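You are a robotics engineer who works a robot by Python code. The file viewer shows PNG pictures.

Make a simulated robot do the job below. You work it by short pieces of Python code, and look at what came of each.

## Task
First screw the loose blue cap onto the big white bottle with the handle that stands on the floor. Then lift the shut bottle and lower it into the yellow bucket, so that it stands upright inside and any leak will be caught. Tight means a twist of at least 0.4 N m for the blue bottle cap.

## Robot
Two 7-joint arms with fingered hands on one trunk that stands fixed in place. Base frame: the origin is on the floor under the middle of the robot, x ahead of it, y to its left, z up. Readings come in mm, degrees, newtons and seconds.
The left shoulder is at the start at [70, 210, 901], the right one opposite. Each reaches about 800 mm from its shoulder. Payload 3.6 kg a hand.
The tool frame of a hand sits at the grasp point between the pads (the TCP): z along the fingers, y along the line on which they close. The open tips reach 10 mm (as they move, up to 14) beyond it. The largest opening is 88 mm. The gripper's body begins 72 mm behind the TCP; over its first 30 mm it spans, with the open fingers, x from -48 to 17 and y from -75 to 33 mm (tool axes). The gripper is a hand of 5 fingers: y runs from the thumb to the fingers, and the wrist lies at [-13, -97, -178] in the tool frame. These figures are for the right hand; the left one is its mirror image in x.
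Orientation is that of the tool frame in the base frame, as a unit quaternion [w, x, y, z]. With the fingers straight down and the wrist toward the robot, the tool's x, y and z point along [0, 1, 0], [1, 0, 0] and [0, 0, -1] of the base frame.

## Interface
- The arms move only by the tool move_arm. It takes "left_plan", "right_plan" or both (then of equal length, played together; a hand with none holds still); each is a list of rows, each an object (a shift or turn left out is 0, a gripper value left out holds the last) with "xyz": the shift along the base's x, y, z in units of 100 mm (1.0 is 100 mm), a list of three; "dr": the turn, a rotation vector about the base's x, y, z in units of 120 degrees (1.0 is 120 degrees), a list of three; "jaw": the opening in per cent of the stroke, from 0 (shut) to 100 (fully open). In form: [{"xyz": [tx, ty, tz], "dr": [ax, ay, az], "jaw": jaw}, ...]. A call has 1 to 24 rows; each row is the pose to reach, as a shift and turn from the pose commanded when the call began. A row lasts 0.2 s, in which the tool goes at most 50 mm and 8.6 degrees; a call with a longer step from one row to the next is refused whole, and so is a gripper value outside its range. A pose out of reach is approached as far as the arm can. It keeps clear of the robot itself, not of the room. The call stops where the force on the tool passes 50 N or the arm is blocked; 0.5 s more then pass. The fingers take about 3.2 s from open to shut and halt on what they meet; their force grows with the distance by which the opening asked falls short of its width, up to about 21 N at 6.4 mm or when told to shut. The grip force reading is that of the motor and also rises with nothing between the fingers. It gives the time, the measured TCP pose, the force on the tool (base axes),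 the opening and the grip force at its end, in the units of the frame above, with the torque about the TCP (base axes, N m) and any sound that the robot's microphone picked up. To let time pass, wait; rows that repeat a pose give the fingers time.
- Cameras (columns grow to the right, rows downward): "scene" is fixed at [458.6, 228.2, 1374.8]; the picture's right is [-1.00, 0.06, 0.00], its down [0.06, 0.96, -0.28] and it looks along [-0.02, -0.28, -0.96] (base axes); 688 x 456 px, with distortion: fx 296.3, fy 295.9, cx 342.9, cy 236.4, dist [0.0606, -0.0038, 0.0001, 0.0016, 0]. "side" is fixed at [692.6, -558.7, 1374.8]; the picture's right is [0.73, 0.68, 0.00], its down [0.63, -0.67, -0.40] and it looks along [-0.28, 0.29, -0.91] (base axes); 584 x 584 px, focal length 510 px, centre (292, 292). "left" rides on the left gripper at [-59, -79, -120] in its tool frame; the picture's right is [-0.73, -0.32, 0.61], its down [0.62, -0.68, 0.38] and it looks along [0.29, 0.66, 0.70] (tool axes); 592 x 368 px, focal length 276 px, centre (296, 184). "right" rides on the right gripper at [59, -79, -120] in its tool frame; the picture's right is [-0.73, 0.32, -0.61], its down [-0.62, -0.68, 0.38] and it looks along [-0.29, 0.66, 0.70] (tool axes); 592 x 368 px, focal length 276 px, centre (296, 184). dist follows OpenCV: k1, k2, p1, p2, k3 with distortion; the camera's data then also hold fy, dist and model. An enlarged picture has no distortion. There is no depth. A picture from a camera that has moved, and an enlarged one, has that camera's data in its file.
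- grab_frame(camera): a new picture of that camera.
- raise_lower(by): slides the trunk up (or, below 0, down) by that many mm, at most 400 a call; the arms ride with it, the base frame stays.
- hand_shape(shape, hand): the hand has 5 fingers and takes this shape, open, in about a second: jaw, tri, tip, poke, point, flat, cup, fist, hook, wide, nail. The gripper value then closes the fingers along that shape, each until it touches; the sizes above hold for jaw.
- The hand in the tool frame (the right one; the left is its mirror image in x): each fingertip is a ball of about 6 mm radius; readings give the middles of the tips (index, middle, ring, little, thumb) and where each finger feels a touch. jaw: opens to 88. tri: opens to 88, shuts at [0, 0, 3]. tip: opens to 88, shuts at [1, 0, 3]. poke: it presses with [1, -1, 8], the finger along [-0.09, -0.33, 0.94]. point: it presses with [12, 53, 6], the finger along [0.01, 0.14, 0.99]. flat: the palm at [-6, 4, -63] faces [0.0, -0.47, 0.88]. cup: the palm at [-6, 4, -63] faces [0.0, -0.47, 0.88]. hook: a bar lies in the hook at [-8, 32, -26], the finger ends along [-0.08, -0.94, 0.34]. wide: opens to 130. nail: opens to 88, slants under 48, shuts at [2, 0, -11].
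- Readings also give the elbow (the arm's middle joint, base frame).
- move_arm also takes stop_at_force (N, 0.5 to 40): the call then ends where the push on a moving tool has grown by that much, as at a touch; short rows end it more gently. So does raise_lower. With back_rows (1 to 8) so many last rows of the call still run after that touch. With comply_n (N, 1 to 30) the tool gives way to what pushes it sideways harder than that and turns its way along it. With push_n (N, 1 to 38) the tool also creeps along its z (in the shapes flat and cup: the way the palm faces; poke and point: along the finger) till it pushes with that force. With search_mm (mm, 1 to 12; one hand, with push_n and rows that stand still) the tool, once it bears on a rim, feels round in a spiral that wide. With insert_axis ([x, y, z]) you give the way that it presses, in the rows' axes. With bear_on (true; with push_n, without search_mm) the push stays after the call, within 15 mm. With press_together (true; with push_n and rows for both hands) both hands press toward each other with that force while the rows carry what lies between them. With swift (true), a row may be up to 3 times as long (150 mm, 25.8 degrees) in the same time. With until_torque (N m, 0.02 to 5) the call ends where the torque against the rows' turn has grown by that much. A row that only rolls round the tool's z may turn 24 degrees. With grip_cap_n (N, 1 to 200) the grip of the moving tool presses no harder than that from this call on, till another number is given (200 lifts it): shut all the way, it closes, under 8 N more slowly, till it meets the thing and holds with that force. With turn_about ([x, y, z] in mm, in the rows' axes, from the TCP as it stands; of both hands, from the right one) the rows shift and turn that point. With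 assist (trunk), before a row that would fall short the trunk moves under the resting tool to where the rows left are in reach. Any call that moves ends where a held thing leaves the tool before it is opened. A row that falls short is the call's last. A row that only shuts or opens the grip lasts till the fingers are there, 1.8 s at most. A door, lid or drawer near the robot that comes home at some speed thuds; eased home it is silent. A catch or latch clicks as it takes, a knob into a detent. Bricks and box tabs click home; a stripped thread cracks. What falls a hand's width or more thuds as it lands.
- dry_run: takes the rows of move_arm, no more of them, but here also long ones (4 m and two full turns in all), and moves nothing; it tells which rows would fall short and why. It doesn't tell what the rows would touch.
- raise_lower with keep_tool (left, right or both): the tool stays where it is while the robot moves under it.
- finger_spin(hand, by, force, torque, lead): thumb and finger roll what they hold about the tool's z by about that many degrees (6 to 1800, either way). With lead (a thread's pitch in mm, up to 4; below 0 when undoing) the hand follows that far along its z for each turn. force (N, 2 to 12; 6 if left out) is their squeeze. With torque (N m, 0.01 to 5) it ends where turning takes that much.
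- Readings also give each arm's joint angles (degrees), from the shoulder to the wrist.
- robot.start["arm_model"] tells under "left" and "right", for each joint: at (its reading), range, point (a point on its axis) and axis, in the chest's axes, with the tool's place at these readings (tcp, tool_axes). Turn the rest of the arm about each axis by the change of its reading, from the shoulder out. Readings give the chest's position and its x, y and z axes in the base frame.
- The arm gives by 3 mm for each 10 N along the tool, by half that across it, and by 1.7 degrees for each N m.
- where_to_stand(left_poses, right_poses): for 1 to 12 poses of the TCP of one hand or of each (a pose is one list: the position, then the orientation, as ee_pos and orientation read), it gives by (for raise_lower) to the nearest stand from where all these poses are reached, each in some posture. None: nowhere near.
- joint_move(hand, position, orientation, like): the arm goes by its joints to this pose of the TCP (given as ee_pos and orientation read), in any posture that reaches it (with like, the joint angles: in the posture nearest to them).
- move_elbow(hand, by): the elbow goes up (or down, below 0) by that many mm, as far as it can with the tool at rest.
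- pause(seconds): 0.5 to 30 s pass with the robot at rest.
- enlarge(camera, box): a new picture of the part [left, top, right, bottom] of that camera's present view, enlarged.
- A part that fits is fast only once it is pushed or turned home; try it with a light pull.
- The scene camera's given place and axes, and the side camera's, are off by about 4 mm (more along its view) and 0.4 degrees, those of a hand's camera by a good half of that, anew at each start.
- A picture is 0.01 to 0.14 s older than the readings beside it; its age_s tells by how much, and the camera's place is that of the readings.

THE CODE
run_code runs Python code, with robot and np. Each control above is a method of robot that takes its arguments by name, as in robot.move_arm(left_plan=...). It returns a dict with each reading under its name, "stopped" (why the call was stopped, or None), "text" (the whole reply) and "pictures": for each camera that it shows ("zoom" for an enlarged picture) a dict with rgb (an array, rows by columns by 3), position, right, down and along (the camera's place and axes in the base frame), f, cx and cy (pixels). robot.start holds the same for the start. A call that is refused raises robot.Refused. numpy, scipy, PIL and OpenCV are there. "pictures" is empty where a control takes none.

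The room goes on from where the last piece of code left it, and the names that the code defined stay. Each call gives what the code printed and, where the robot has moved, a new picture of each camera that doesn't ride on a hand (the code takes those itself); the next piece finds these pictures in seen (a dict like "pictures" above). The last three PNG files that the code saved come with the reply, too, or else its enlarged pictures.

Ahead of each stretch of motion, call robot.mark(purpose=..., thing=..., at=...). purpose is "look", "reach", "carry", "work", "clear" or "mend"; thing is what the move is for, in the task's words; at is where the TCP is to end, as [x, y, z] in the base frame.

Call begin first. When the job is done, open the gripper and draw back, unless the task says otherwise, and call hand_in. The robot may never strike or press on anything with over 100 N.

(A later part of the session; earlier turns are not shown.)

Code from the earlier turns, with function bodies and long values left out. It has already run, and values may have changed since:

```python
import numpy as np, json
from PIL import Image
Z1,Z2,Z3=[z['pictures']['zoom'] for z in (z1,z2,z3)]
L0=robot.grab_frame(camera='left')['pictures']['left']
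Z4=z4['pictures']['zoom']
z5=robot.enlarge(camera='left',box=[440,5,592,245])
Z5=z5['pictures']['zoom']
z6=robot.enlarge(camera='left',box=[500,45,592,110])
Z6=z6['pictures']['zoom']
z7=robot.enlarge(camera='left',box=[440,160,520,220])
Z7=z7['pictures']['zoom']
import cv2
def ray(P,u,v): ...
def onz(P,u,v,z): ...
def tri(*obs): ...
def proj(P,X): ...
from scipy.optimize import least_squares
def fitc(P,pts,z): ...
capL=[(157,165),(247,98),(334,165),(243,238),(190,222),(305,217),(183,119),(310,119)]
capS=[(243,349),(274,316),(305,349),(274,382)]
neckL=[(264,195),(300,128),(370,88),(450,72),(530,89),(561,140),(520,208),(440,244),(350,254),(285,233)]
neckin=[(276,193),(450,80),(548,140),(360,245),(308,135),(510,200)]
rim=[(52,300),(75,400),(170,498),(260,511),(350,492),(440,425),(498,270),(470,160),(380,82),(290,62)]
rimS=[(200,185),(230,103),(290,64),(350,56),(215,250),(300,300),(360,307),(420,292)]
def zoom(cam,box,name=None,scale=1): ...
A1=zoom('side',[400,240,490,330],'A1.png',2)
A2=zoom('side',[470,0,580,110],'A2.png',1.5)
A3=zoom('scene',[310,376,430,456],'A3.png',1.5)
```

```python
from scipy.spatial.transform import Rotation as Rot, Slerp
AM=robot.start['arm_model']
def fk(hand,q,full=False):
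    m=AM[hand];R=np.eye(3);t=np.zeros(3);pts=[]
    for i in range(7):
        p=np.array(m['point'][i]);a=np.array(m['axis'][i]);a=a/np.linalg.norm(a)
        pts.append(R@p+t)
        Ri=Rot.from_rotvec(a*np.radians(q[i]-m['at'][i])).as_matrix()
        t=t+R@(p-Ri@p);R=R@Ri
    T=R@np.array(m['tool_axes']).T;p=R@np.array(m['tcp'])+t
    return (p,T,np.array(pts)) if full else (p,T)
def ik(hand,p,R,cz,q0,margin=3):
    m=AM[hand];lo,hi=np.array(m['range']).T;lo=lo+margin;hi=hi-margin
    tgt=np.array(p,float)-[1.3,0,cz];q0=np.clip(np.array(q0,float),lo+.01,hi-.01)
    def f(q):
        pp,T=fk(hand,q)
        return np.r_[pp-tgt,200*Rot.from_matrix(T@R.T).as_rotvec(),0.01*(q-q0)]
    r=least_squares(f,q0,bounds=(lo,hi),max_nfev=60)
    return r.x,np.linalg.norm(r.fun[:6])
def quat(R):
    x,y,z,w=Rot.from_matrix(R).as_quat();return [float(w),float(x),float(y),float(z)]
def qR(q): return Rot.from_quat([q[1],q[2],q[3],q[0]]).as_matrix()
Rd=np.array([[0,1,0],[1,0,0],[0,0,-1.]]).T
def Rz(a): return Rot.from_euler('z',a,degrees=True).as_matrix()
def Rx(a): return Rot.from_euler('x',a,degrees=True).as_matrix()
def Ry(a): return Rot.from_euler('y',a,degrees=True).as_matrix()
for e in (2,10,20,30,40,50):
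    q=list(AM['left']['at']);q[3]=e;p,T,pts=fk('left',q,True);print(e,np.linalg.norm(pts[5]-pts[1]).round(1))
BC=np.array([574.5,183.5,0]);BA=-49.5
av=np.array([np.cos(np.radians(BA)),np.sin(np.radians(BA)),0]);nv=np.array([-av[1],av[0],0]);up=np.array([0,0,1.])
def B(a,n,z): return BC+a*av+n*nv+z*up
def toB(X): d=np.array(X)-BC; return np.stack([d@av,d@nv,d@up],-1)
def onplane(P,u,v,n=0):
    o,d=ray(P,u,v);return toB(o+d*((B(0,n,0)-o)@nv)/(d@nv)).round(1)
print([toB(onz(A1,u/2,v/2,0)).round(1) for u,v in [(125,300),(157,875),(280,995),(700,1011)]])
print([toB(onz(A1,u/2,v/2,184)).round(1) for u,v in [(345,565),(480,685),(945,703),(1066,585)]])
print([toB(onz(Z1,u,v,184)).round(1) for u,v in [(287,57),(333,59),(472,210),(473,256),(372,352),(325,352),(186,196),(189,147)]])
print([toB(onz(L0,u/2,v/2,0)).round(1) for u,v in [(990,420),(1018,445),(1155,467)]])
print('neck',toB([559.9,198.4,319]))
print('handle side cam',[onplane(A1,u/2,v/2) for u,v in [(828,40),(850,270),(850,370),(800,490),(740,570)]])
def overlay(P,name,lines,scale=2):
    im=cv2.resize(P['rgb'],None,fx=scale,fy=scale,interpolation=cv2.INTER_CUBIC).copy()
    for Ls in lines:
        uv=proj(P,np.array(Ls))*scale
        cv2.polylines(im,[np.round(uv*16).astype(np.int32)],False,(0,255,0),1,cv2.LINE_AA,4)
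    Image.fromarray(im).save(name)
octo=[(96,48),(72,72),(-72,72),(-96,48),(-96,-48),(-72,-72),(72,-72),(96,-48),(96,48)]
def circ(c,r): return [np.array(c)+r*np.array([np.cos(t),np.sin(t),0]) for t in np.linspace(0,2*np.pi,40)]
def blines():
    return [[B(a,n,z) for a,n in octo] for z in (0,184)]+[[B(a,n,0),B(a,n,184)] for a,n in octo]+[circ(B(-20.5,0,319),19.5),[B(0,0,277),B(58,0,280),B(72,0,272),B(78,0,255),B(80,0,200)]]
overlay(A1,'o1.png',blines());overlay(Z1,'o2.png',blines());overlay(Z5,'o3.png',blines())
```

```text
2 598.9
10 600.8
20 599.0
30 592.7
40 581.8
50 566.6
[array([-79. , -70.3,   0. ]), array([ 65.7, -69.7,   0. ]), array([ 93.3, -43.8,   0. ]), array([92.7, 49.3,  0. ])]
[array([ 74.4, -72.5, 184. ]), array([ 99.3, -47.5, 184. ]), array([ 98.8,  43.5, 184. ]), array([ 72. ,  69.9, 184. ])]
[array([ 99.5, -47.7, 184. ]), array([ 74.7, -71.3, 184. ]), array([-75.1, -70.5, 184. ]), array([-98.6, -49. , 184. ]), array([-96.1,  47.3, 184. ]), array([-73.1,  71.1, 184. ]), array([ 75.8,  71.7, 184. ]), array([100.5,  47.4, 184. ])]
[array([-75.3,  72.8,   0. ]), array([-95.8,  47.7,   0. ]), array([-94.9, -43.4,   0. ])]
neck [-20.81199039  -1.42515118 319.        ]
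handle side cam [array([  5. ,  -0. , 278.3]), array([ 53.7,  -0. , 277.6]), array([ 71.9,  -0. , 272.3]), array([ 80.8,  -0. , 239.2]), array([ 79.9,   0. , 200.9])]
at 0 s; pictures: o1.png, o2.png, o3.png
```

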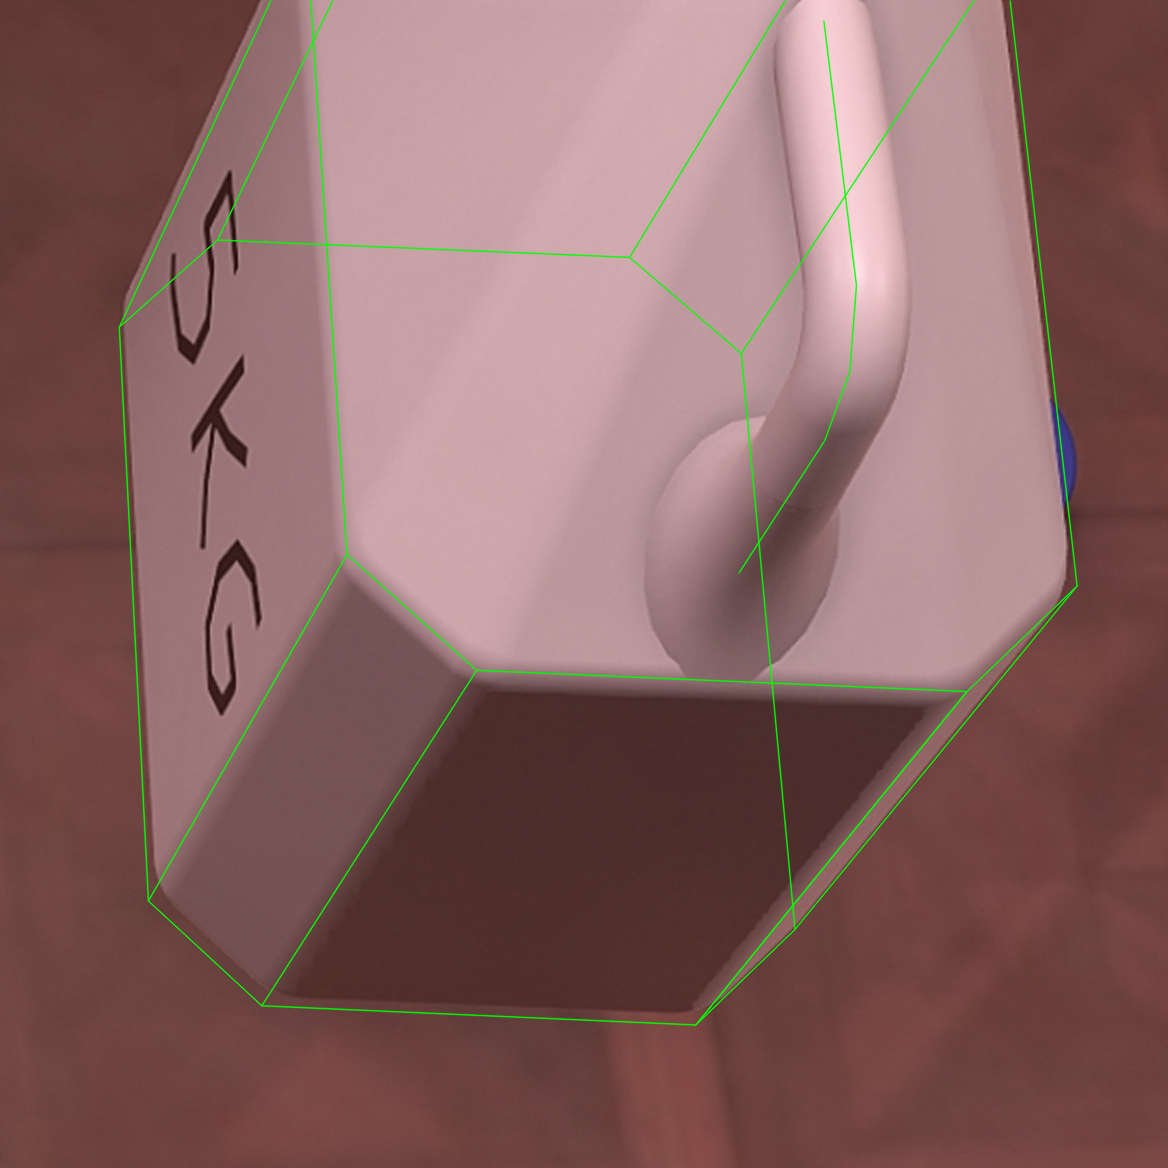

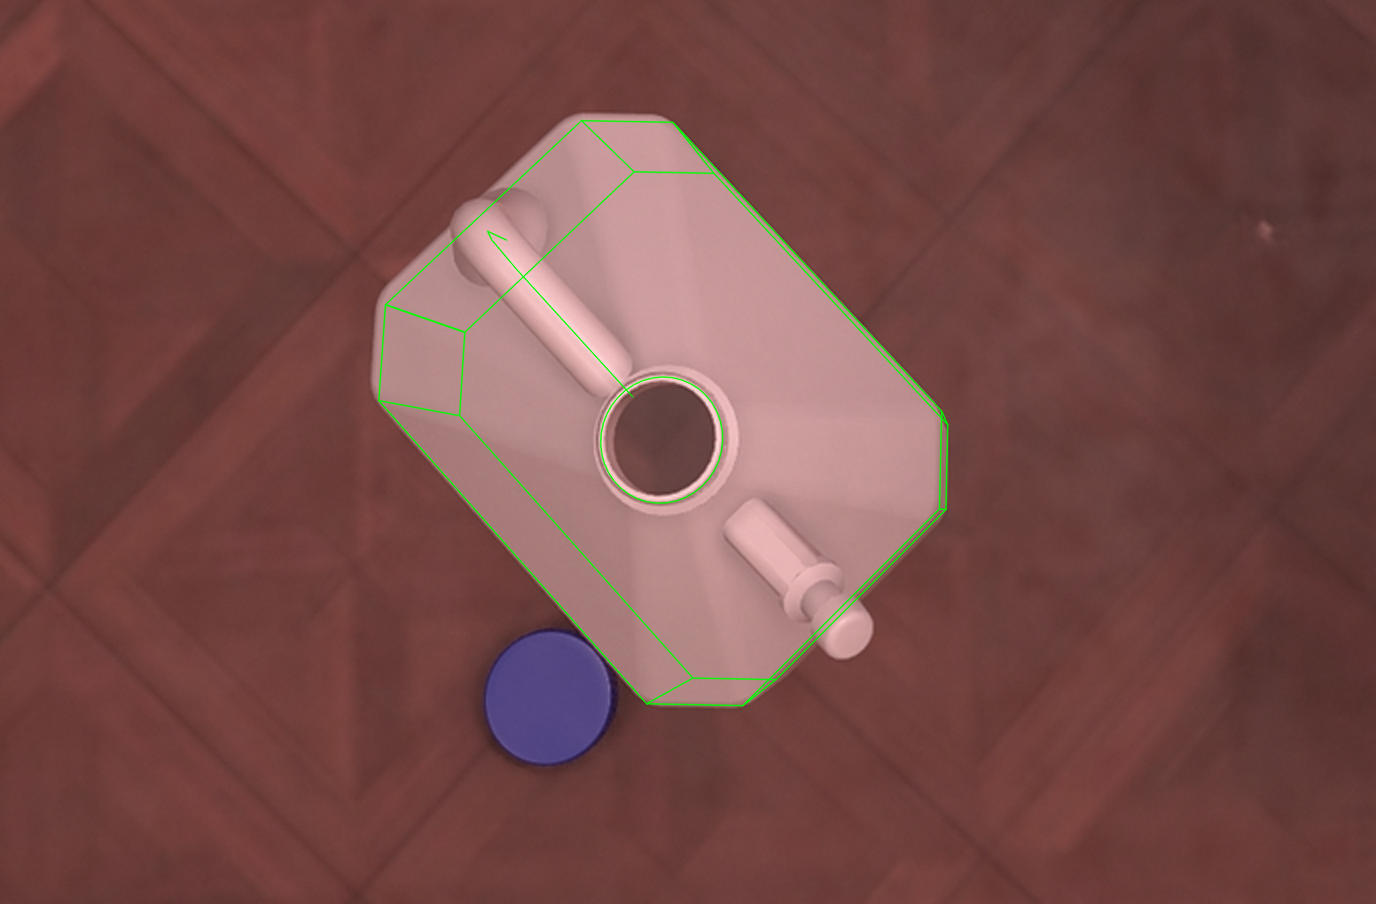

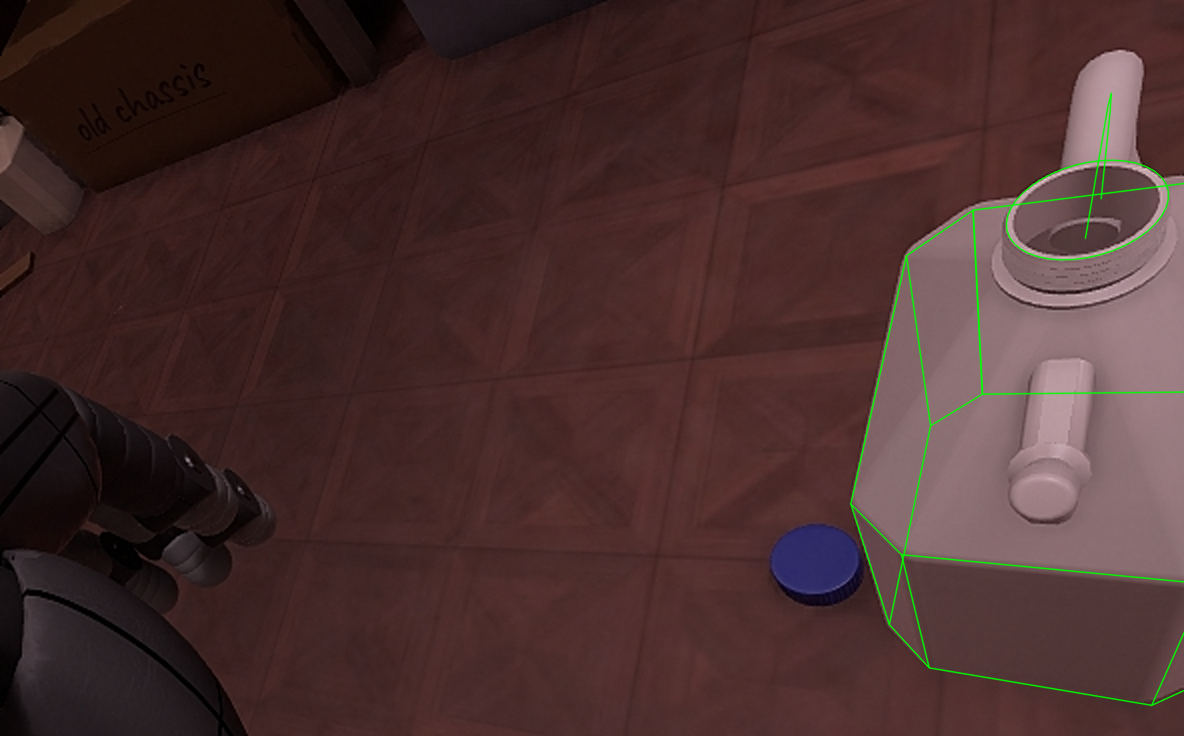

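```python
S=robot.start
pL=np.array(S['left_ee_pos']);RL=qR(S['left_orientation'])
def totool(X): return (RL.T@(np.array(X)-pL)).round(0)
for nm,a2,a3 in [('cam',(195,247),(643,166)),('idx tip',(557,797),(130,316)),('idx dip',(553,762),(150,312)),('idx pip',(562,698),(174,325)),('idx mcp',(580,560),(225,355)),('thumb tip',(262,607),(480,310)),('thumb ip',(292,580),(455,314)),('thumb base',(440,445),(380,345)),('flange',(462,210),(505,505))]:
    X,e=tri((A2,a2[0]/1.5,a2[1]/1.5),(A3,a3[0]/1.5,a3[1]/1.5));print(nm,totool(X),e)
from scipy.spatial import cKDTree
# bottle surface cloud
pts=[]
oc=np.array([(98,47),(74,72),(-74,72),(-98,47),(-98,-47),(-74,-72),(74,-72),(98,-47),(98,47)],float)
for i in range(8):
    for t in np.linspace(0,1,40):
        p=oc[i]*(1-t)+oc[i+1]*t
        for z in np.arange(0,185,4): pts.append(B(p[0],p[1],z))
        d=p-[-20.5,0];top=np.array([-20.5,0])+19*d/np.linalg.norm(d)
        for s in np.linspace(0,1,35):
            q=p*(1-s)+top*s;pts.append(B(q[0],q[1],184+106*s))
        for z in np.arange(290,320,3): pts.append(B(top[0],top[1],z))
def tube(path,r):
    out=[]
    sph=np.random.default_rng(0).normal(size=(60,3));sph/=np.linalg.norm(sph,axis=1)[:,None]
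    for p,q in zip(path[:-1],path[1:]):
        for t in np.linspace(0,1,12): out+=list(p*(1-t)+q*t+r*sph)
    return out
pts+=tube([B(-55,0,245),B(-90,0,255),B(-104,0,272)],11)
body=np.array(pts);TREE=cKDTree(body)
def seg(p,q,r,n=6): return [(*(np.array(p)*(1-t)+np.array(q)*t),r) for t in np.linspace(0,1,n)]
def handsph(hand,op):
    h=op/2+6
    s=[(-63,-88,-130,19)]+seg((-60,-86,-130),(-15,-65,-120),6)
    ax=np.array([0,.603,.798]);e1=np.array([1,0,0.]);e2=np.cross(ax,e1)
    for t in np.linspace(0,2*np.pi,12,endpoint=False): s.append((*(np.array([13,-52,-118])+27*(np.cos(t)*e1+np.sin(t)*e2)),11))
    s+=[(13,-97,-178,52),(13,-72,-145,40)]
    for x in (-4,12,32): s+=seg((x,-30,-95),(x,25,-58),16)
    for x0,x1,z1 in ((-10,-5,2),(7,9,3),(23,23,0),(39,36,-14)):
        s+=seg((x0,32,-52),((x0+x1)/2,h*0.6+24,-24),8,4)+seg(((x0+x1)/2,h*0.6+24,-24),(x1,h,z1),6.5,4)
    s+=seg((0,-15,-62),(0,-h*0.6-8,-30),12,4)+seg((0,-h*0.6-8,-30),(0,-h,2),6.5,4)
    s=np.array(s,float)
    if hand=='right': s[:,0]*=-1
    return s
def clear(hand,p,R,op):
    s=handsph(hand,op);W=s[:,:3]@R.T+p;d=TREE.query(W)[0]-s[:,3]
    b=toB(W);inside=(abs(b[:,0])<98)&(abs(b[:,1])<72)&(abs(b[:,0])+abs(b[:,1])<145)&(b[:,2]<184)
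    d[inside]=-d[inside]-2*s[inside,3]
    i=d.argmin();return d[i].round(1),s[i,:3].round(0)
CAP=np.array([639,289,0.]);SH=np.array([70.1,210.3,463.5])
for az in (-20,-30,-35,-40,-45,-50):
    for roll in (0,6,12):
        for pitch in (0,4):
            R=Rz(az)@Rx(-roll)@Ry(-pitch)@Rd;p=CAP+[0,0,11]
            w=p+R@np.array([12.6,-97.5,-177.5])
            print(az,roll,pitch,'reach',np.linalg.norm(w-SH).round(0),'clr',clear('left',p,R,66),'path',min(clear('left',p+[0,0,h],R,66)[0] for h in range(0,300,15)))
```

```text
cam [ -59.  -90. -129.] [1.5, 1.5]
idx tip [-1. 50.  4.] [2.5, 2.5]
idx dip [-4. 44. -7.] [1.8, 1.8]
idx pip [ -5.  37. -26.] [1.2, 1.2]
idx mcp [ -6.  22. -65.] [0.3, 0.3]
thumb tip [  5. -52.   6.] [1.0, 1.0]
thumb ip [  1. -46. -10.] [2.3, 2.3]
thumb base [ -9. -22. -77.] [2.6, 2.6]
flange [  18.  -51. -116.] [3.3, 3.3]
-20 0 0 reach 568.0 clr (np.float64(-33.2), array([ -63.,  -88., -130.])) path -33.2
-20 0 4 reach 563.0 clr (np.float64(-25.6), array([ -63.,  -88., -130.])) path -25.6
-20 6 0 reach 579.0 clr (np.float64(-26.4), array([ -63.,  -88., -130.])) path -26.5
-20 6 4 reach 573.0 clr (np.float64(-17.8), array([ -63.,  -88., -130.])) path -17.8
-20 12 0 reach 590.0 clr (np.float64(-19.9), array([ -63.,  -88., -130.])) path -20.8
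-20 12 4 reach 585.0 clr (np.float64(-11.9), array([ -63.,  -88., -130.])) path -12.0
-30 0 0 reach 579.0 clr (np.float64(-16.3), array([ -63.,  -88., -130.])) path -16.5
-30 0 4 reach 575.0 clr (np.float64(-8.3), array([ -63.,  -88., -130.])) path -8.4
-30 6 0 reach 592.0 clr (np.float64(-12.0), array([ -63.,  -88., -130.])) path -12.0
-30 6 4 reach 588.0 clr (np.float64(-3.9), array([ -63.,  -88., -130.])) path -3.9
-30 12 0 reach 606.0 clr (np.float64(-4.4), array([ -63.,  -88., -130.])) path -4.4
-30 12 4 reach 601.0 clr (np.float64(1.1), array([ -63.,  -88., -130.])) path 1.1
-35 0 0 reach 586.0 clr (np.float64(-9.2), array([ -63.,  -88., -130.])) path -9.2
-35 0 4 reach 582.0 clr (np.float64(-0.6), array([ -63.,  -88., -130.])) path -0.7
-35 6 0 reach 600.0 clr (np.float64(-5.7), array([ -63.,  -88., -130.])) path -5.7
-35 6 4 reach 596.0 clr (np.float64(2.7), array([ -63.,  -88., -130.])) path 2.7
-35 12 0 reach 614.0 clr (np.float64(3.6), array([ -63.,  -88., -130.])) path 3.6
-35 12 4 reach 610.0 clr (np.float64(8.6), array([ -63.,  -88., -130.])) path 8.6
-40 0 0 reach 592.0 clr (np.float64(-2.2), array([ -63.,  -88., -130.])) path -2.2
-40 0 4 reach 590.0 clr (np.float64(6.5), array([ -63.,  -88., -130.])) path 6.5
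-40 6 0 reach 607.0 clr (np.float64(1.5), array([ -63.,  -88., -130.])) path 1.5
-40 6 4 reach 604.0 clr (np.float64(9.2), array([ -63.,  -88., -130.])) path 9.2
-40 12 0 reach 623.0 clr (np.float64(11.6), array([ -63.,  -88., -130.])) path 11.6
-40 12 4 reach 619.0 clr (np.float64(16.5), array([ -63.,  -88., -130.])) path 16.5
-45 0 0 reach 599.0 clr (np.float64(4.2), array([ -63.,  -88., -130.])) path 4.1
-45 0 4 reach 598.0 clr (np.float64(13.0), array([ -63.,  -88., -130.])) path 12.9
-45 6 0 reach 615.0 clr (np.float64(9.4), array([ -63.,  -88., -130.])) path 9.4
-45 6 4 reach 613.0 clr (np.float64(16.6), array([ -63.,  -88., -130.])) path 16.6
-45 12 0 reach 631.0 clr (np.float64(19.5), array([ -63.,  -88., -130.])) path 19.5
-45 12 4 reach 629.0 clr (np.float64(24.6), array([ -63.,  -88., -130.])) path 24.6
-50 0 0 reach 606.0 clr (np.float64(11.1), array([ -63.,  -88., -130.])) path 11.1
-50 0 4 reach 606.0 clr (np.float64(19.7), array([ -63.,  -88., -130.])) path 19.7
-50 6 0 reach 623.0 clr (np.float64(17.4), array([ -63.,  -88., -130.])) path 17.4
-50 6 4 reach 621.0 clr (np.float64(24.4), array([ -63.,  -88., -130.])) path 24.4
-50 12 0 reach 640.0 clr (np.float64(27.1), array([ -63.,  -88., -130.])) path 27.1
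-50 12 4 reach 638.0 clr (np.float64(32.6), array([ -63.,  -88., -130.])) path 32.6
at 0 s; pictures: none, as the robot has not moved
```

```python
res=[]
for az in range(-65,-29,5):
    for roll in (-15,-12,-9,-6,-3,0):
        for pitch in (0,2,4,6,8):
            R=Rz(az)@Rx(-roll)@Ry(-pitch)@Rd;p=CAP+[0,0,13.5]
            w=p+R@np.array([12.6,-97.5,-177.5]);re=np.linalg.norm(w-SH)
            if re<594:
                c=clear('left',p,R,66)
                if c[0]>7: res.append((az,roll,pitch,re.round(0),c[0],c[1]))
for r in res: print(r)
for az,roll,pitch in [(-40,0,6),(-45,-6,6),(-45,-3,6),(-50,-6,4),(-50,-9,4),(-45,0,4),(-50,0,4)]:
    R=Rz(az)@Rx(-roll)@Ry(-pitch)@Rd
    print(az,roll,pitch,robot.where_to_stand(left_poses=[[639,289,13.5]+quat(R)])['text'])
```

```text
(-60, -15, 6, np.float64(586.0), np.float64(7.1), array([ -4.,  25., -58.]))
(-60, -15, 8, np.float64(588.0), np.float64(7.2), array([ -4.,  25., -58.]))
(-60, -12, 0, np.float64(589.0), np.float64(9.3), array([ -4.,  25., -58.]))
(-60, -12, 2, np.float64(590.0), np.float64(9.6), array([ -4.,  25., -58.]))
(-60, -12, 4, np.float64(591.0), np.float64(9.7), array([ -4.,  25., -58.]))
(-60, -12, 6, np.float64(593.0), np.float64(10.0), array([ -4.,  25., -58.]))
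(-55, -15, 8, np.float64(579.0), np.float64(7.1), array([ -4., -19., -88.]))
(-55, -12, 2, np.float64(583.0), np.float64(8.3), array([ -10.,  -41., -126.]))
(-55, -12, 4, np.float64(583.0), np.float64(10.2), array([ -4., -30., -95.]))
(-55, -12, 6, np.float64(584.0), np.float64(10.8), array([ -4., -19., -88.]))
(-55, -12, 8, np.float64(586.0), np.float64(11.3), array([ -4., -19., -88.]))
(-55, -9, 0, np.float64(589.0), np.float64(10.3), array([ -10.,  -41., -126.]))
(-55, -9, 2, np.float64(590.0), np.float64(12.9), array([ -10.,  -41., -126.]))
(-55, -9, 4, np.float64(590.0), np.float64(14.4), array([ -4.,  25., -58.]))
(-55, -9, 6, np.float64(591.0), np.float64(14.4), array([ -4.,  25., -58.]))
(-55, -9, 8, np.float64(592.0), np.float64(14.6), array([ -4.,  25., -58.]))
(-50, -12, 6, np.float64(577.0), np.float64(7.5), array([ -4., -30., -95.]))
(-50, -12, 8, np.float64(577.0), np.float64(8.5), array([ -4., -19., -88.]))
(-50, -9, 2, np.float64(583.0), np.float64(8.2), array([ -10.,  -41., -126.]))
(-50, -9, 4, np.float64(583.0), np.float64(11.0), array([ -10.,  -41., -126.]))
(-50, -9, 6, np.float64(583.0), np.float64(12.0), array([ -4., -30., -95.]))
(-50, -9, 8, np.float64(584.0), np.float64(12.7), array([ -4., -19., -88.]))
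(-50, -6, 0, np.float64(590.0), np.float64(10.0), array([ -63.,  -88., -130.]))
(-50, -6, 2, np.float64(590.0), np.float64(13.8), array([ -10.,  -41., -126.]))
(-50, -6, 4, np.float64(590.0), np.float64(16.0), array([ -10.,  -41., -126.]))
(-50, -6, 6, np.float64(590.0), np.float64(16.7), array([ -4., -30., -95.]))
(-50, -6, 8, np.float64(591.0), np.float64(17.1), array([ -4., -19., -88.]))
(-45, -9, 6, np.float64(576.0), np.float64(8.4), array([ -4., -30., -95.]))
(-45, -9, 8, np.float64(576.0), np.float64(9.0), array([ -4., -30., -95.]))
(-45, -6, 2, np.float64(583.0), np.float64(7.6), array([ -63.,  -88., -130.]))
(-45, -6, 4, np.float64(582.0), np.float64(11.3), array([ -10.,  -41., -126.]))
(-45, -6, 6, np.float64(582.0), np.float64(13.1), array([ -4., -30., -95.]))
(-45, -6, 8, np.float64(582.0), np.float64(13.5), array([ -4., -30., -95.]))
(-45, -3, 2, np.float64(590.0), np.float64(8.1), array([ -63.,  -88., -130.]))
(-45, -3, 4, np.float64(589.0), np.float64(12.5), array([ -63.,  -88., -130.]))
(-45, -3, 6, np.float64(589.0), np.float64(16.8), array([ -63.,  -88., -130.]))
(-45, -3, 8, np.float64(589.0), np.float64(18.1), array([ -4., -30., -95.]))
(-40, -6, 6, np.float64(575.0), np.float64(8.7), array([ -63.,  -88., -130.]))
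(-40, -6, 8, np.float64(574.0), np.float64(9.7), array([ -4., -30., -95.]))
(-40, -3, 6, np.float64(581.0), np.float64(9.7), array([ -63.,  -88., -130.]))
(-40, -3, 8, np.float64(581.0), np.float64(13.8), array([ -63.,  -88., -130.]))
(-40, 0, 6, np.float64(588.0), np.float64(10.7), array([ -63.,  -88., -130.]))
(-40, 0, 8, np.float64(587.0), np.float64(14.8), array([ -63.,  -88., -130.]))
(-35, 0, 8, np.float64(579.0), np.float64(7.5), array([ -63.,  -88., -130.]))
-40 0 6 by: None
-45 -6 6 by: None
-45 -3 6 by: None
-50 -6 4 by: None
-50 -9 4 by: None
-45 0 4 by: None
-50 0 4 by: None
at 0 s; pictures: scene, side
```

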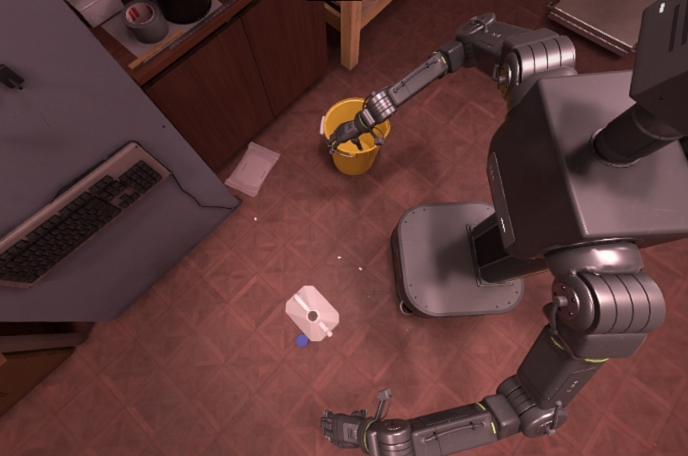

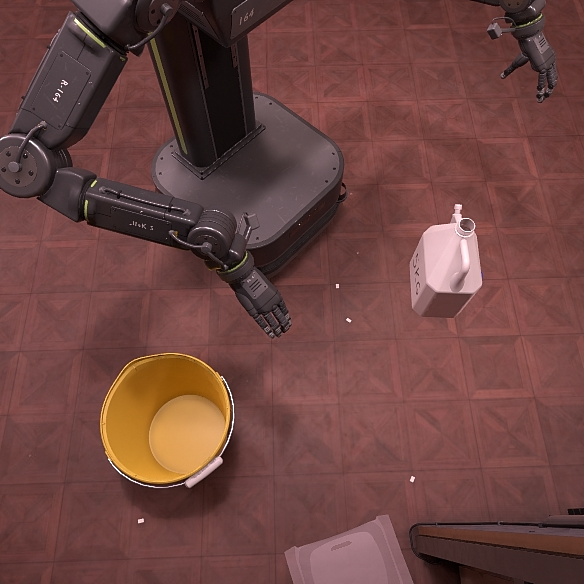

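```python
def row(p0,R0_,p,R,jaw=None):
    r={'xyz':((np.array(p)-p0)/100).tolist(),'dr':(np.degrees(Rot.from_matrix(R@R0_.T).as_rotvec())/120).tolist()}
    if jaw is not None: r['jaw']=float(jaw)
    return r
for az,roll,pitch in [(0,0,0),(-20,0,0),(-40,-6,8),(-45,-6,6),(-45,-3,6),(-45,0,4)]:
    R=Rz(az)@Rx(-roll)@Ry(-pitch)@Rd
    d=robot.dry_run(left_plan=[row(pL,RL,[639,289,13.5+437+80],R),row(pL,RL,[639,289,13.5+437],R)])
    print(az,roll,pitch,d['text'])
    q,e=ik('left',[639,289,13.5],R,463.3,AM['left']['at']);print(q.round(0),round(e,1))
    print(robot.where_to_stand(left_poses=[[639,289,13.5]+quat(R)])['text'],robot.where_to_stand(left_poses=[[639,289,113.5]+quat(R)])['text'])
```

```text
0 0 0 every row is in reach
left fingertips at the last pose, as now bent (base frame): [[688.0, 284.0, 449.0], [689.0, 298.0, 448.0], [689.0, 312.0, 451.0], [687.0, 325.0, 467.0], [589.0, 289.0, 450.0]]
[ 32.  14.  -6.  57.  17. -52.  -3.] 0.0
by: None by: -400.0
-20 0 0 every row is in reach
left fingertips at the last pose, as now bent (base frame): [[683.0, 267.0, 449.0], [689.0, 280.0, 448.0], [694.0, 293.0, 451.0], [696.0, 306.0, 467.0], [592.0, 306.0, 450.0]]
[ 36.  17.  -6.  50.  36. -53. -33.] 0.0
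by: None by: -400.0
-40 -6 8 every row is in reach
left fingertips at the last pose, as now bent (base frame): [[673.0, 253.0, 455.0], [683.0, 263.0, 456.0], [691.0, 274.0, 460.0], [695.0, 285.0, 477.0], [602.0, 321.0, 443.0]]
[ 36.  17.  -1.  45.  53. -54. -69.] 0.0
by: None by: -400.0
-45 -6 6 every row is in reach
left fingertips at the last pose, as now bent (base frame): [[670.0, 251.0, 454.0], [680.0, 260.0, 454.0], [690.0, 270.0, 459.0], [695.0, 280.0, 476.0], [604.0, 324.0, 445.0]]
[ 39.  17.  -0.  40.  53. -57. -75.] 0.0
by: None by: -400.0
-45 -3 6 every row is in reach
left fingertips at the last pose, as now bent (base frame): [[670.0, 251.0, 454.0], [681.0, 260.0, 454.0], [690.0, 270.0, 457.0], [696.0, 281.0, 474.0], [604.0, 324.0, 445.0]]
[ 43.  16.   2.  34.  52. -59. -77.] 0.0
by: None by: -400.0
-45 0 4 every row is in reach
left fingertips at the last pose, as now bent (base frame): [[670.0, 251.0, 452.0], [681.0, 260.0, 452.0], [690.0, 270.0, 455.0], [697.0, 281.0, 470.0], [604.0, 324.0, 446.0]]
[ 48.  16.   4.  25.  49. -60. -78.] 0.0
by: None by: -400.0
at 0 s; pictures: scene, side
```

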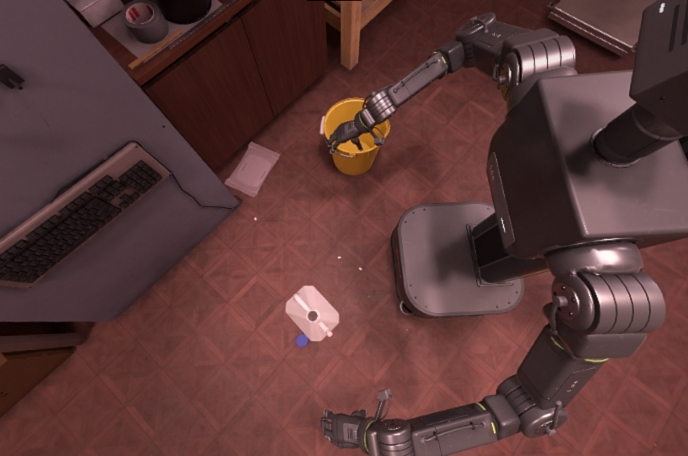

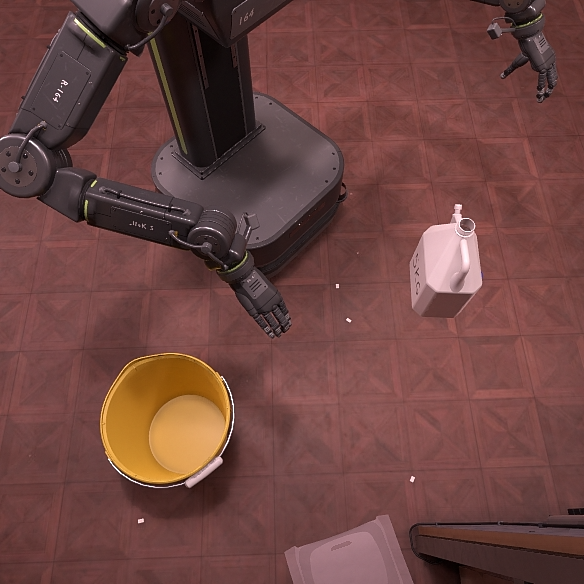

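```python
NECK=np.array([560,198.5,319.])
def Rh(tilt,roll=0):
    # right hand over the handle: y along nv, z leaned toward the neck
    R=Rz(BA+90)@Rd
    return Rot.from_rotvec(nv*np.radians(tilt)).as_matrix()@Rot.from_rotvec(av*np.radians(roll)).as_matrix()@R
print(Rh(30)[:,2]@av,Rh(0,10)[:,2]@nv)
for cz in (464,520,580,640,700):
    out=[]
    for tilt in (0,15,30,40):
        q,e=ik('right',B(52,0,265),Rh(tilt),cz,[40,0,-30,60,0,-40,40]);w=fk('right',q,True)[2]
        out.append((tilt,round(e,1),int(np.linalg.norm(w[5]-w[1])),q.round(0).tolist()))
    print(cz,*out,sep='\n  ')
    for sgn in (1,-1):
        q=np.array([30,30,10,80,30,-60,0.]);last=None
        for az in range(0,sgn*181,sgn*10):
            q,e=ik('left',NECK+[0,0,-3],Rz(az)@Rd,cz,q)
            if e>1: break
            last=(az,q.round(0))
        print('   left limit',last)
```

```text
-0.49999999999999994 0.17364817766693033
464
  (0, np.float64(0.0), 550, [62.0, -15.0, -38.0, 58.0, 27.0, -77.0, 4.0])
  (15, np.float64(0.0), 560, [61.0, -16.0, -28.0, 53.0, 35.0, -77.0, 1.0])
  (30, np.float64(0.0), 573, [62.0, -16.0, -18.0, 46.0, 43.0, -76.0, -3.0])
  (40, np.float64(0.0), 583, [63.0, -17.0, -11.0, 38.0, 47.0, -76.0, -7.0])
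   left limit (70, array([ 128.,   16., -142.,   92.,   99.,  -78.,  129.]))
   left limit (-110, array([ 114.,   32., -134.,   63.,  161.,  -78., -100.]))
520
  (0, np.float64(0.0), 555, [57.0, -15.0, -40.0, 56.0, 25.0, -71.0, 3.0])
  (15, np.float64(0.0), 566, [57.0, -15.0, -30.0, 50.0, 35.0, -70.0, -2.0])
  (30, np.float64(0.0), 581, [58.0, -17.0, -18.0, 40.0, 42.0, -70.0, -9.0])
  (40, np.float64(0.0), 593, [62.0, -18.0, -8.0, 29.0, 46.0, -70.0, -15.0])
   left limit (80, array([ 121.,   13., -144.,   87.,  101.,  -78.,  138.]))
   left limit (-110, array([  99.,   36., -114.,   63.,  143.,  -78.,  -95.]))
580
  (0, np.float64(0.0), 567, [53.0, -15.0, -40.0, 50.0, 23.0, -62.0, 1.0])
  (15, np.float64(0.0), 578, [54.0, -16.0, -30.0, 42.0, 35.0, -62.0, -7.0])
  (30, np.float64(0.0), 595, [59.0, -19.0, -14.0, 26.0, 43.0, -61.0, -19.0])
  (40, np.float64(6.0), 600, [66.0, -17.0, -25.0, 11.0, 69.0, -57.0, -27.0])
   left limit (80, array([ 111.,   14., -141.,   85.,   93.,  -78.,  143.]))
   left limit (-120, array([  98.,   27., -132.,   54.,  157.,  -78., -115.]))
640
  (0, np.float64(0.0), 584, [54.0, -15.0, -49.0, 38.0, 30.0, -50.0, 1.0])
  (15, np.float64(0.0), 596, [56.0, -20.0, -24.0, 25.0, 35.0, -50.0, -18.0])
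  (30, np.float64(10.9), 600, [61.0, -19.0, -21.0, 11.0, 56.0, -49.0, -30.0])
  (40, np.float64(21.9), 600, [61.0, -15.0, -38.0, 11.0, 83.0, -49.0, -31.0])
   left limit (90, array([ 101.,   11., -142.,   75.,   96.,  -78.,  148.]))
   left limit (-120, array([  86.,   27., -120.,   47.,  147.,  -78., -116.]))
700
  (0, np.float64(6.1), 600, [61.0, -20.0, -87.0, 16.0, 71.0, -29.0, -2.0])
  (15, np.float64(15.8), 600, [57.0, -20.0, -49.0, 11.0, 64.0, -35.0, -25.0])
  (30, np.float64(30.6), 600, [56.0, -17.0, -42.0, 11.0, 77.0, -40.0, -33.0])
  (40, np.float64(42.2), 600, [55.0, -16.0, -31.0, 11.0, 76.0, -44.0, -36.0])
   left limit (50, array([ 21., -20.,   8.,  87., -47., -78.,  42.]))
   left limit (-120, array([  79.,   19., -128.,   33.,  156.,  -78., -125.]))
at 0 s; pictures: none, as the robot has not moved
```

```python
pR=np.array(S['right_ee_pos']);RR=qR(S['right_orientation'])
for cz in (464,540):
    dz=np.array([0,0,900.3-cz])
    for tilt,roll in ((0,0),(20,0),(30,0),(30,10),(30,20)):
        R=Rh(tilt,roll);p=B(52,0,265)+dz
        d=robot.dry_run(right_plan=[row(pR,RR,p-70*R[:,2],R),row(pR,RR,p,R)])
        q,e=ik('right',B(52,0,265),R,cz,[40,0,-30,60,0,-40,40])
        print(cz,tilt,roll,d['text'].split('right fingertips')[0].strip(),q.round(0))
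    for lim in (40,60,-70,-90,-100):
        p=NECK+dz
        d=robot.dry_run(left_plan=[row(pL,RL,p,Rd),row(pL,RL,p,Rz(lim)@Rd)])
        print(cz,'left',lim,d['text'].split('left fingertips')[0].strip())
```

```text
464 0 0 every row is in reach [ 62. -15. -38.  58.  27. -77.   4.]
464 20 0 every row is in reach [ 61. -16. -25.  51.  38. -76.  -0.]
464 30 0 every row is in reach [ 62. -16. -18.  46.  43. -76.  -3.]
464 30 10 every row is in reach [ 53. -11. -25.  61.  45. -68.   3.]
464 30 20 every row is in reach [ 47.  -6. -30.  71.  45. -58.   8.]
464 left 40 every row is in reach
464 left 60 every row is in reach
464 left -70 every row is in reach
464 left -90 every row is in reach
464 left -100 every row is in reach
540 0 0 every row is in reach [ 55. -15. -40.  54.  24. -68.   2.]
540 20 0 every row is in reach [ 56. -16. -25.  45.  37. -68.  -6.]
540 30 0 every row is in reach [ 58. -17. -17.  37.  42. -67. -12.]
540 30 10 every row is in reach [ 48. -12. -24.  54.  46. -60.  -6.]
540 30 20 every row is in reach [ 42.  -7. -31.  64.  48. -49.  -1.]
540 left 40 every row is in reach
540 left 60 every row is in reach
540 left -70 every row is in reach
540 left -90 every row is in reach
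540 left -100 every row is in reach
at 0 s; pictures: scene, side
```

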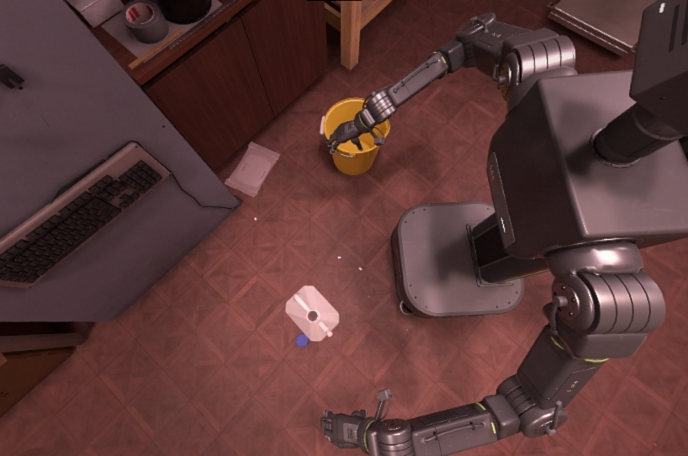

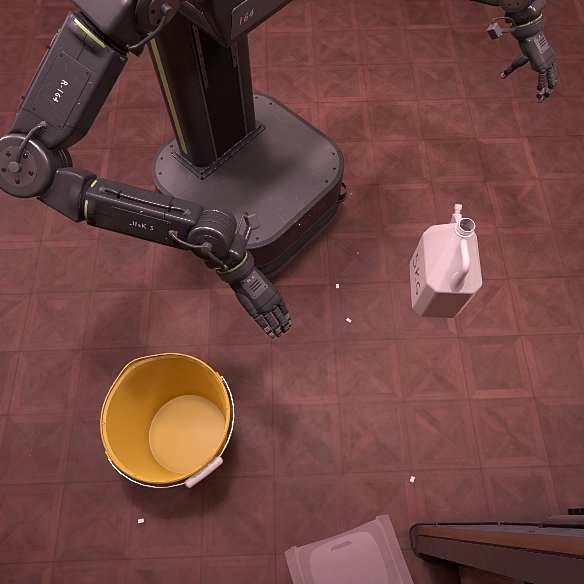

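```python
from scipy.interpolate import CubicSpline, PchipInterpolator
ST=dict(S)
def upd(r,show=True):
    ST.update({k:v for k,v in r.items() if k!='pictures'})
    if show: print(r['text'])
    return r
def pose(h): return np.array(ST[h+'_ee_pos'],float),qR(ST[h+'_orientation'])
def path(p0,R0_,wps,n=None,vmax=42,wmax=7.8,ease=True):
    P=[np.array(p0,float)]+[np.array(w[0],float) for w in wps];Rs=[R0_]+[w[1] for w in wps]
    c=[0]
    for i in range(1,len(P)):
        c.append(c[-1]+max(np.linalg.norm(P[i]-P[i-1])/vmax,np.degrees(Rot.from_matrix(Rs[i]@Rs[i-1].T).magnitude())/wmax,1e-3))
    c=np.array(c);sp=PchipInterpolator(c,np.array(P));sl=Slerp(c,Rot.from_matrix(np.array(Rs)))
    N=n or max(1,int(np.ceil(c[-1])))
    while True:
        w=np.ones(N)
        if ease and N>=4: w[0]=.55;w[-1]=.4;w[-2]=.8
        s=np.clip(np.cumsum(w)/w.sum()*c[-1],0,c[-1]);pp=sp(s);rr=sl(s).as_matrix()
        dp=np.linalg.norm(np.diff(np.vstack([P[0],pp]),axis=0),axis=1).max()
        allR=[R0_]+list(rr);dr=max(np.degrees(Rot.from_matrix(b@a.T).magnitude()) for a,b in zip(allR[:-1],allR[1:]))
        if n or (dp<=min(49,vmax*1.15) and dr<=wmax*1.08): break
        N+=1
    return list(zip(pp,rr))
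def plan(left=None,right=None,ljaw=None,rjaw=None,n=None,**kw):
    W={h:w for h,w in (('left',left),('right',right)) if w}
    N=n or max(len(path(*pose(h),w,**kw)) for h,w in W.items())
    out={}
    for h,w in W.items():
        p0,R0_=pose(h);j=ljaw if h=='left' else rjaw
        out[h+'_plan']=[row(p0,R0_,p,R,j) for p,R in path(p0,R0_,w,n=N,**kw)]
    return out
RG=Rz(-47)@Rx(4)@Ry(-4)@Rd
print(np.linalg.norm(CAP+[0,0,12]+RG@np.array([12.6,-97.5,-177.5])-SH),clear('left',CAP+[0,0,12],RG,68))
PRE=CAP+10*nv
robot.mark(purpose='reach',thing='blue cap',at=[639,289,12])
upd(robot.hand_shape(shape='tri',hand='left'))
upd(robot.raise_lower(by=-160))
pl=plan(left=[(PRE+[0,0,354],RG)],right=[([555,0,345],Rh(25,12))],ljaw=80,rjaw=65)
print(len(pl['left_plan']),robot.dry_run(**pl)['text'])
```

```text
590.6650264179194 (np.float64(15.0), array([ -63.,  -88., -130.]))
time_s: 0.9
left_ee_pos: [465.3, 440.5, 513.5]
left_orientation: [-0.001, 0.707, 0.707, 0.0]
left_contact_force: [0.2, 0.4, -0.3]
left_ft_torque: [0.0, -0.04, 0.03]
left_opening: 86.2
left_grasp_force: 0.1
left_shape: tri
left_fingertips: [[-6.6, 48.4, 2.3], [7.0, 48.9, 2.6], [20.2, -5.1, -42.5], [31.5, -8.8, -47.2], [0.0, -50.7, 0.7]]
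left_joint angles: [-4.0, 37.5, 14.1, 97.7, 42.3, -64.0, -7.0]
left_elbow: [84.2, 401.8, 660.4]
right_ee_pos: [413.4, -332.6, 493.4]
right_orientation: [0.0, 0.707, 0.707, -0.001]
right_contact_force: [0.6, 0.2, -0.1]
right_ft_torque: [0.01, -0.03, -0.02]
right_opening: 87.7
right_grasp_force: 0.1
right_shape: jaw
right_fingertips: [[4.8, 49.3, 1.8], [-8.7, 50.2, 3.6], [-22.6, 49.8, -0.3], [-36.3, 47.9, -16.0], [0.4, -50.0, 1.1]]
right_joint angles: [-12.9, 60.2, -15.0, 117.1, 26.5, -50.1, 41.5]
right_elbow: [63.0, -475.1, 742.8]
trunk travel left (down, up): [-437.0, 503.0]
chest position: [1.3, -0.1, 900.3]
chest axes: [[1.0, -0.0001, -0.0014], [0.0001, 1.0, 0.0], [0.0014, 0.0, 1.0]]
time_s: 3.3
left_ee_pos: [465.3, 440.3, 354.8]
left_orientation: [-0.001, 0.706, 0.708, 0.0]
left_contact_force: [-0.1, 0.3, 0.3]
left_ft_torque: [-0.01, 0.0, 0.01]
left_opening: 86.2
left_grasp_force: 0.0
left_shape: tri
left_fingertips: [[-6.6, 48.4, 2.3], [7.0, 48.9, 2.6], [20.8, -6.1, -46.4], [31.7, -8.3, -51.7], [0.0, -50.7, 0.7]]
left_joint angles: [-4.0, 37.6, 14.2, 98.0, 42.4, -64.2, -6.8]
left_elbow: [84.0, 403.3, 500.1]
right_ee_pos: [413.9, -331.6, 336.0]
right_orientation: [0.0, 0.707, 0.707, -0.001]
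right_contact_force: [-0.8, -0.4, 0.3]
right_ft_torque: [-0.02, -0.01, 0.0]
right_opening: 87.7
right_grasp_force: 0.0
right_shape: jaw
right_fingertips: [[4.8, 49.3, 1.8], [-8.7, 50.2, 3.6], [-22.6, 49.8, -0.3], [-36.3, 47.9, -16.0], [0.4, -50.0, 1.1]]
right_joint angles: [-12.9, 60.3, -14.8, 117.4, 26.6, -50.4, 41.5]
right_elbow: [61.9, -473.6, 578.6]
trunk travel left (down, up): [-277.0, 663.0]
chest position: [1.1, -0.0, 740.3]
chest axes: [[1.0, 0.0, -0.0014], [0.0, 1.0, 0.0], [0.0014, 0.0, 1.0]]
9 every row is in reach
left fingertips at the last pose, as now bent (base frame): [[674.0, 255.0, 355.0], [685.0, 264.0, 355.0], [653.0, 315.0, 400.0], [659.0, 322.0, 407.0], [612.0, 332.0, 349.0]]
right fingertips at the last pose, as now bent (base frame): [[591.0, 31.0, 354.0], [600.0, 23.0, 347.0], [608.0, 12.0, 344.0], [616.0, -5.0, 352.0], [514.0, -29.0, 333.0]]
at 3 s; pictures: scene, side
```

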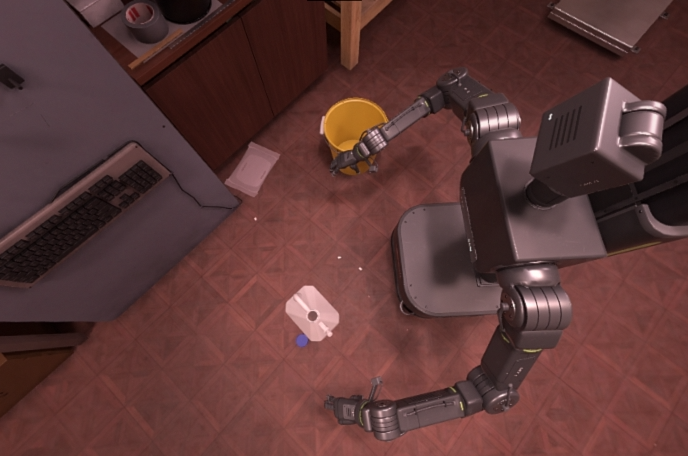

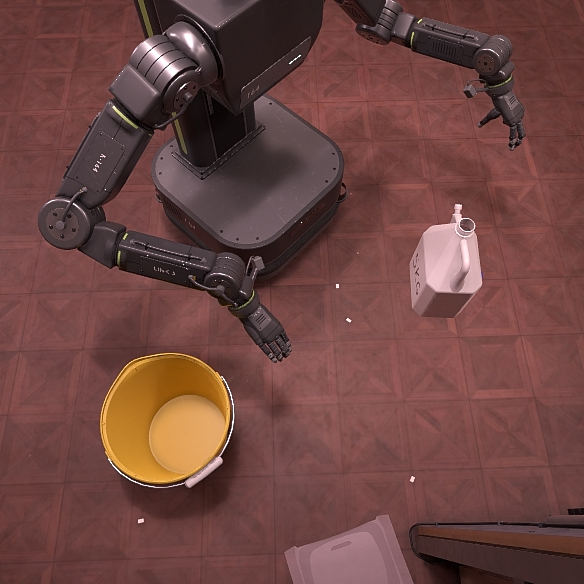

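```python
def brief(r,hs=('left','right')):
    upd(r,False)
    print('t',r['time_s'],'stopped',r['stopped'],'chest',r.get('chest position'))
    std=('ee_pos','orientation','contact_force','ft_torque','opening','grasp_force','shape','fingertips','joint angles','elbow')
    for h in hs:
        print(h,{k:r.get(h+'_'+k) for k in std if k!='shape'})
    known={h+'_'+k for h in ('left','right') for k in std}|{'stopped','text','time_s','pictures','chest position','chest axes','trunk travel left (down, up)'}
    ex={k:v for k,v in r.items() if k not in known}
    if ex: print(ex)
    for l in r['text'].split('\n'):
        if l.split(':')[0] not in r: print('>>',l)
    return r
def snap(cam,name=None,scale=2):
    P=robot.grab_frame(camera=cam)['pictures'][cam]
    if name:
        im=Image.fromarray(P['rgb']);im.resize((im.width*scale,im.height*scale),Image.LANCZOS).save(name)
    return P
BK=zoom('scene',[305,85,405,185],'BK.png',1.5)
brief(robot.move_arm(**pl))
L1=snap('left');R1=snap('right')
overlay(L1,'L1.png',blines()+[circ(CAP+[0,0,z],25.3) for z in (0,19)]);overlay(R1,'R1.png',blines())
```

```text
t 6.4 stopped None chest [2.1, 1.3, 741.1]
left {'ee_pos': [644.7, 296.1, 354.0], 'orientation': [0.02, 0.93, 0.365, 0.045], 'contact_force': [0.7, -0.4, 0.4], 'ft_torque': [-0.01, -0.05, 0.01], 'opening': 70.8, 'grasp_force': 0.1, 'fingertips': [[-7.8, 40.8, 4.3], [7.4, 40.6, 3.1], [20.8, -6.1, -46.4], [31.7, -8.3, -51.7], [0.5, -41.9, 3.6]], 'joint angles': [42.8, 24.9, -14.8, 49.0, 61.4, -63.9, -62.3], 'elbow': [282.1, 332.7, 554.8]}
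right {'ee_pos': [556.5, -0.6, 342.8], 'orientation': [-0.153, 0.428, 0.872, 0.184], 'contact_force': [0.2, 0.0, 0.1], 'ft_torque': [0.0, 0.02, 0.0], 'opening': 57.7, 'grasp_force': 0.1, 'fingertips': [[5.2, 34.7, 4.1], [-8.8, 33.7, 2.9], [-22.9, 35.4, 0.3], [-36.2, 36.4, -9.9], [-0.5, -34.6, 3.4]], 'joint angles': [33.1, 18.8, -43.6, 74.6, 67.4, -43.9, -10.2], 'elbow': [249.2, -293.9, 503.3]}
{"left joints allow a turn about the tool's z of": [20.0, -140.0], "right joints allow a turn about the tool's z of": [70.0, -60.0]}
at 6 s; pictures: scene, side, BK.png, L1.png, R1.png
```

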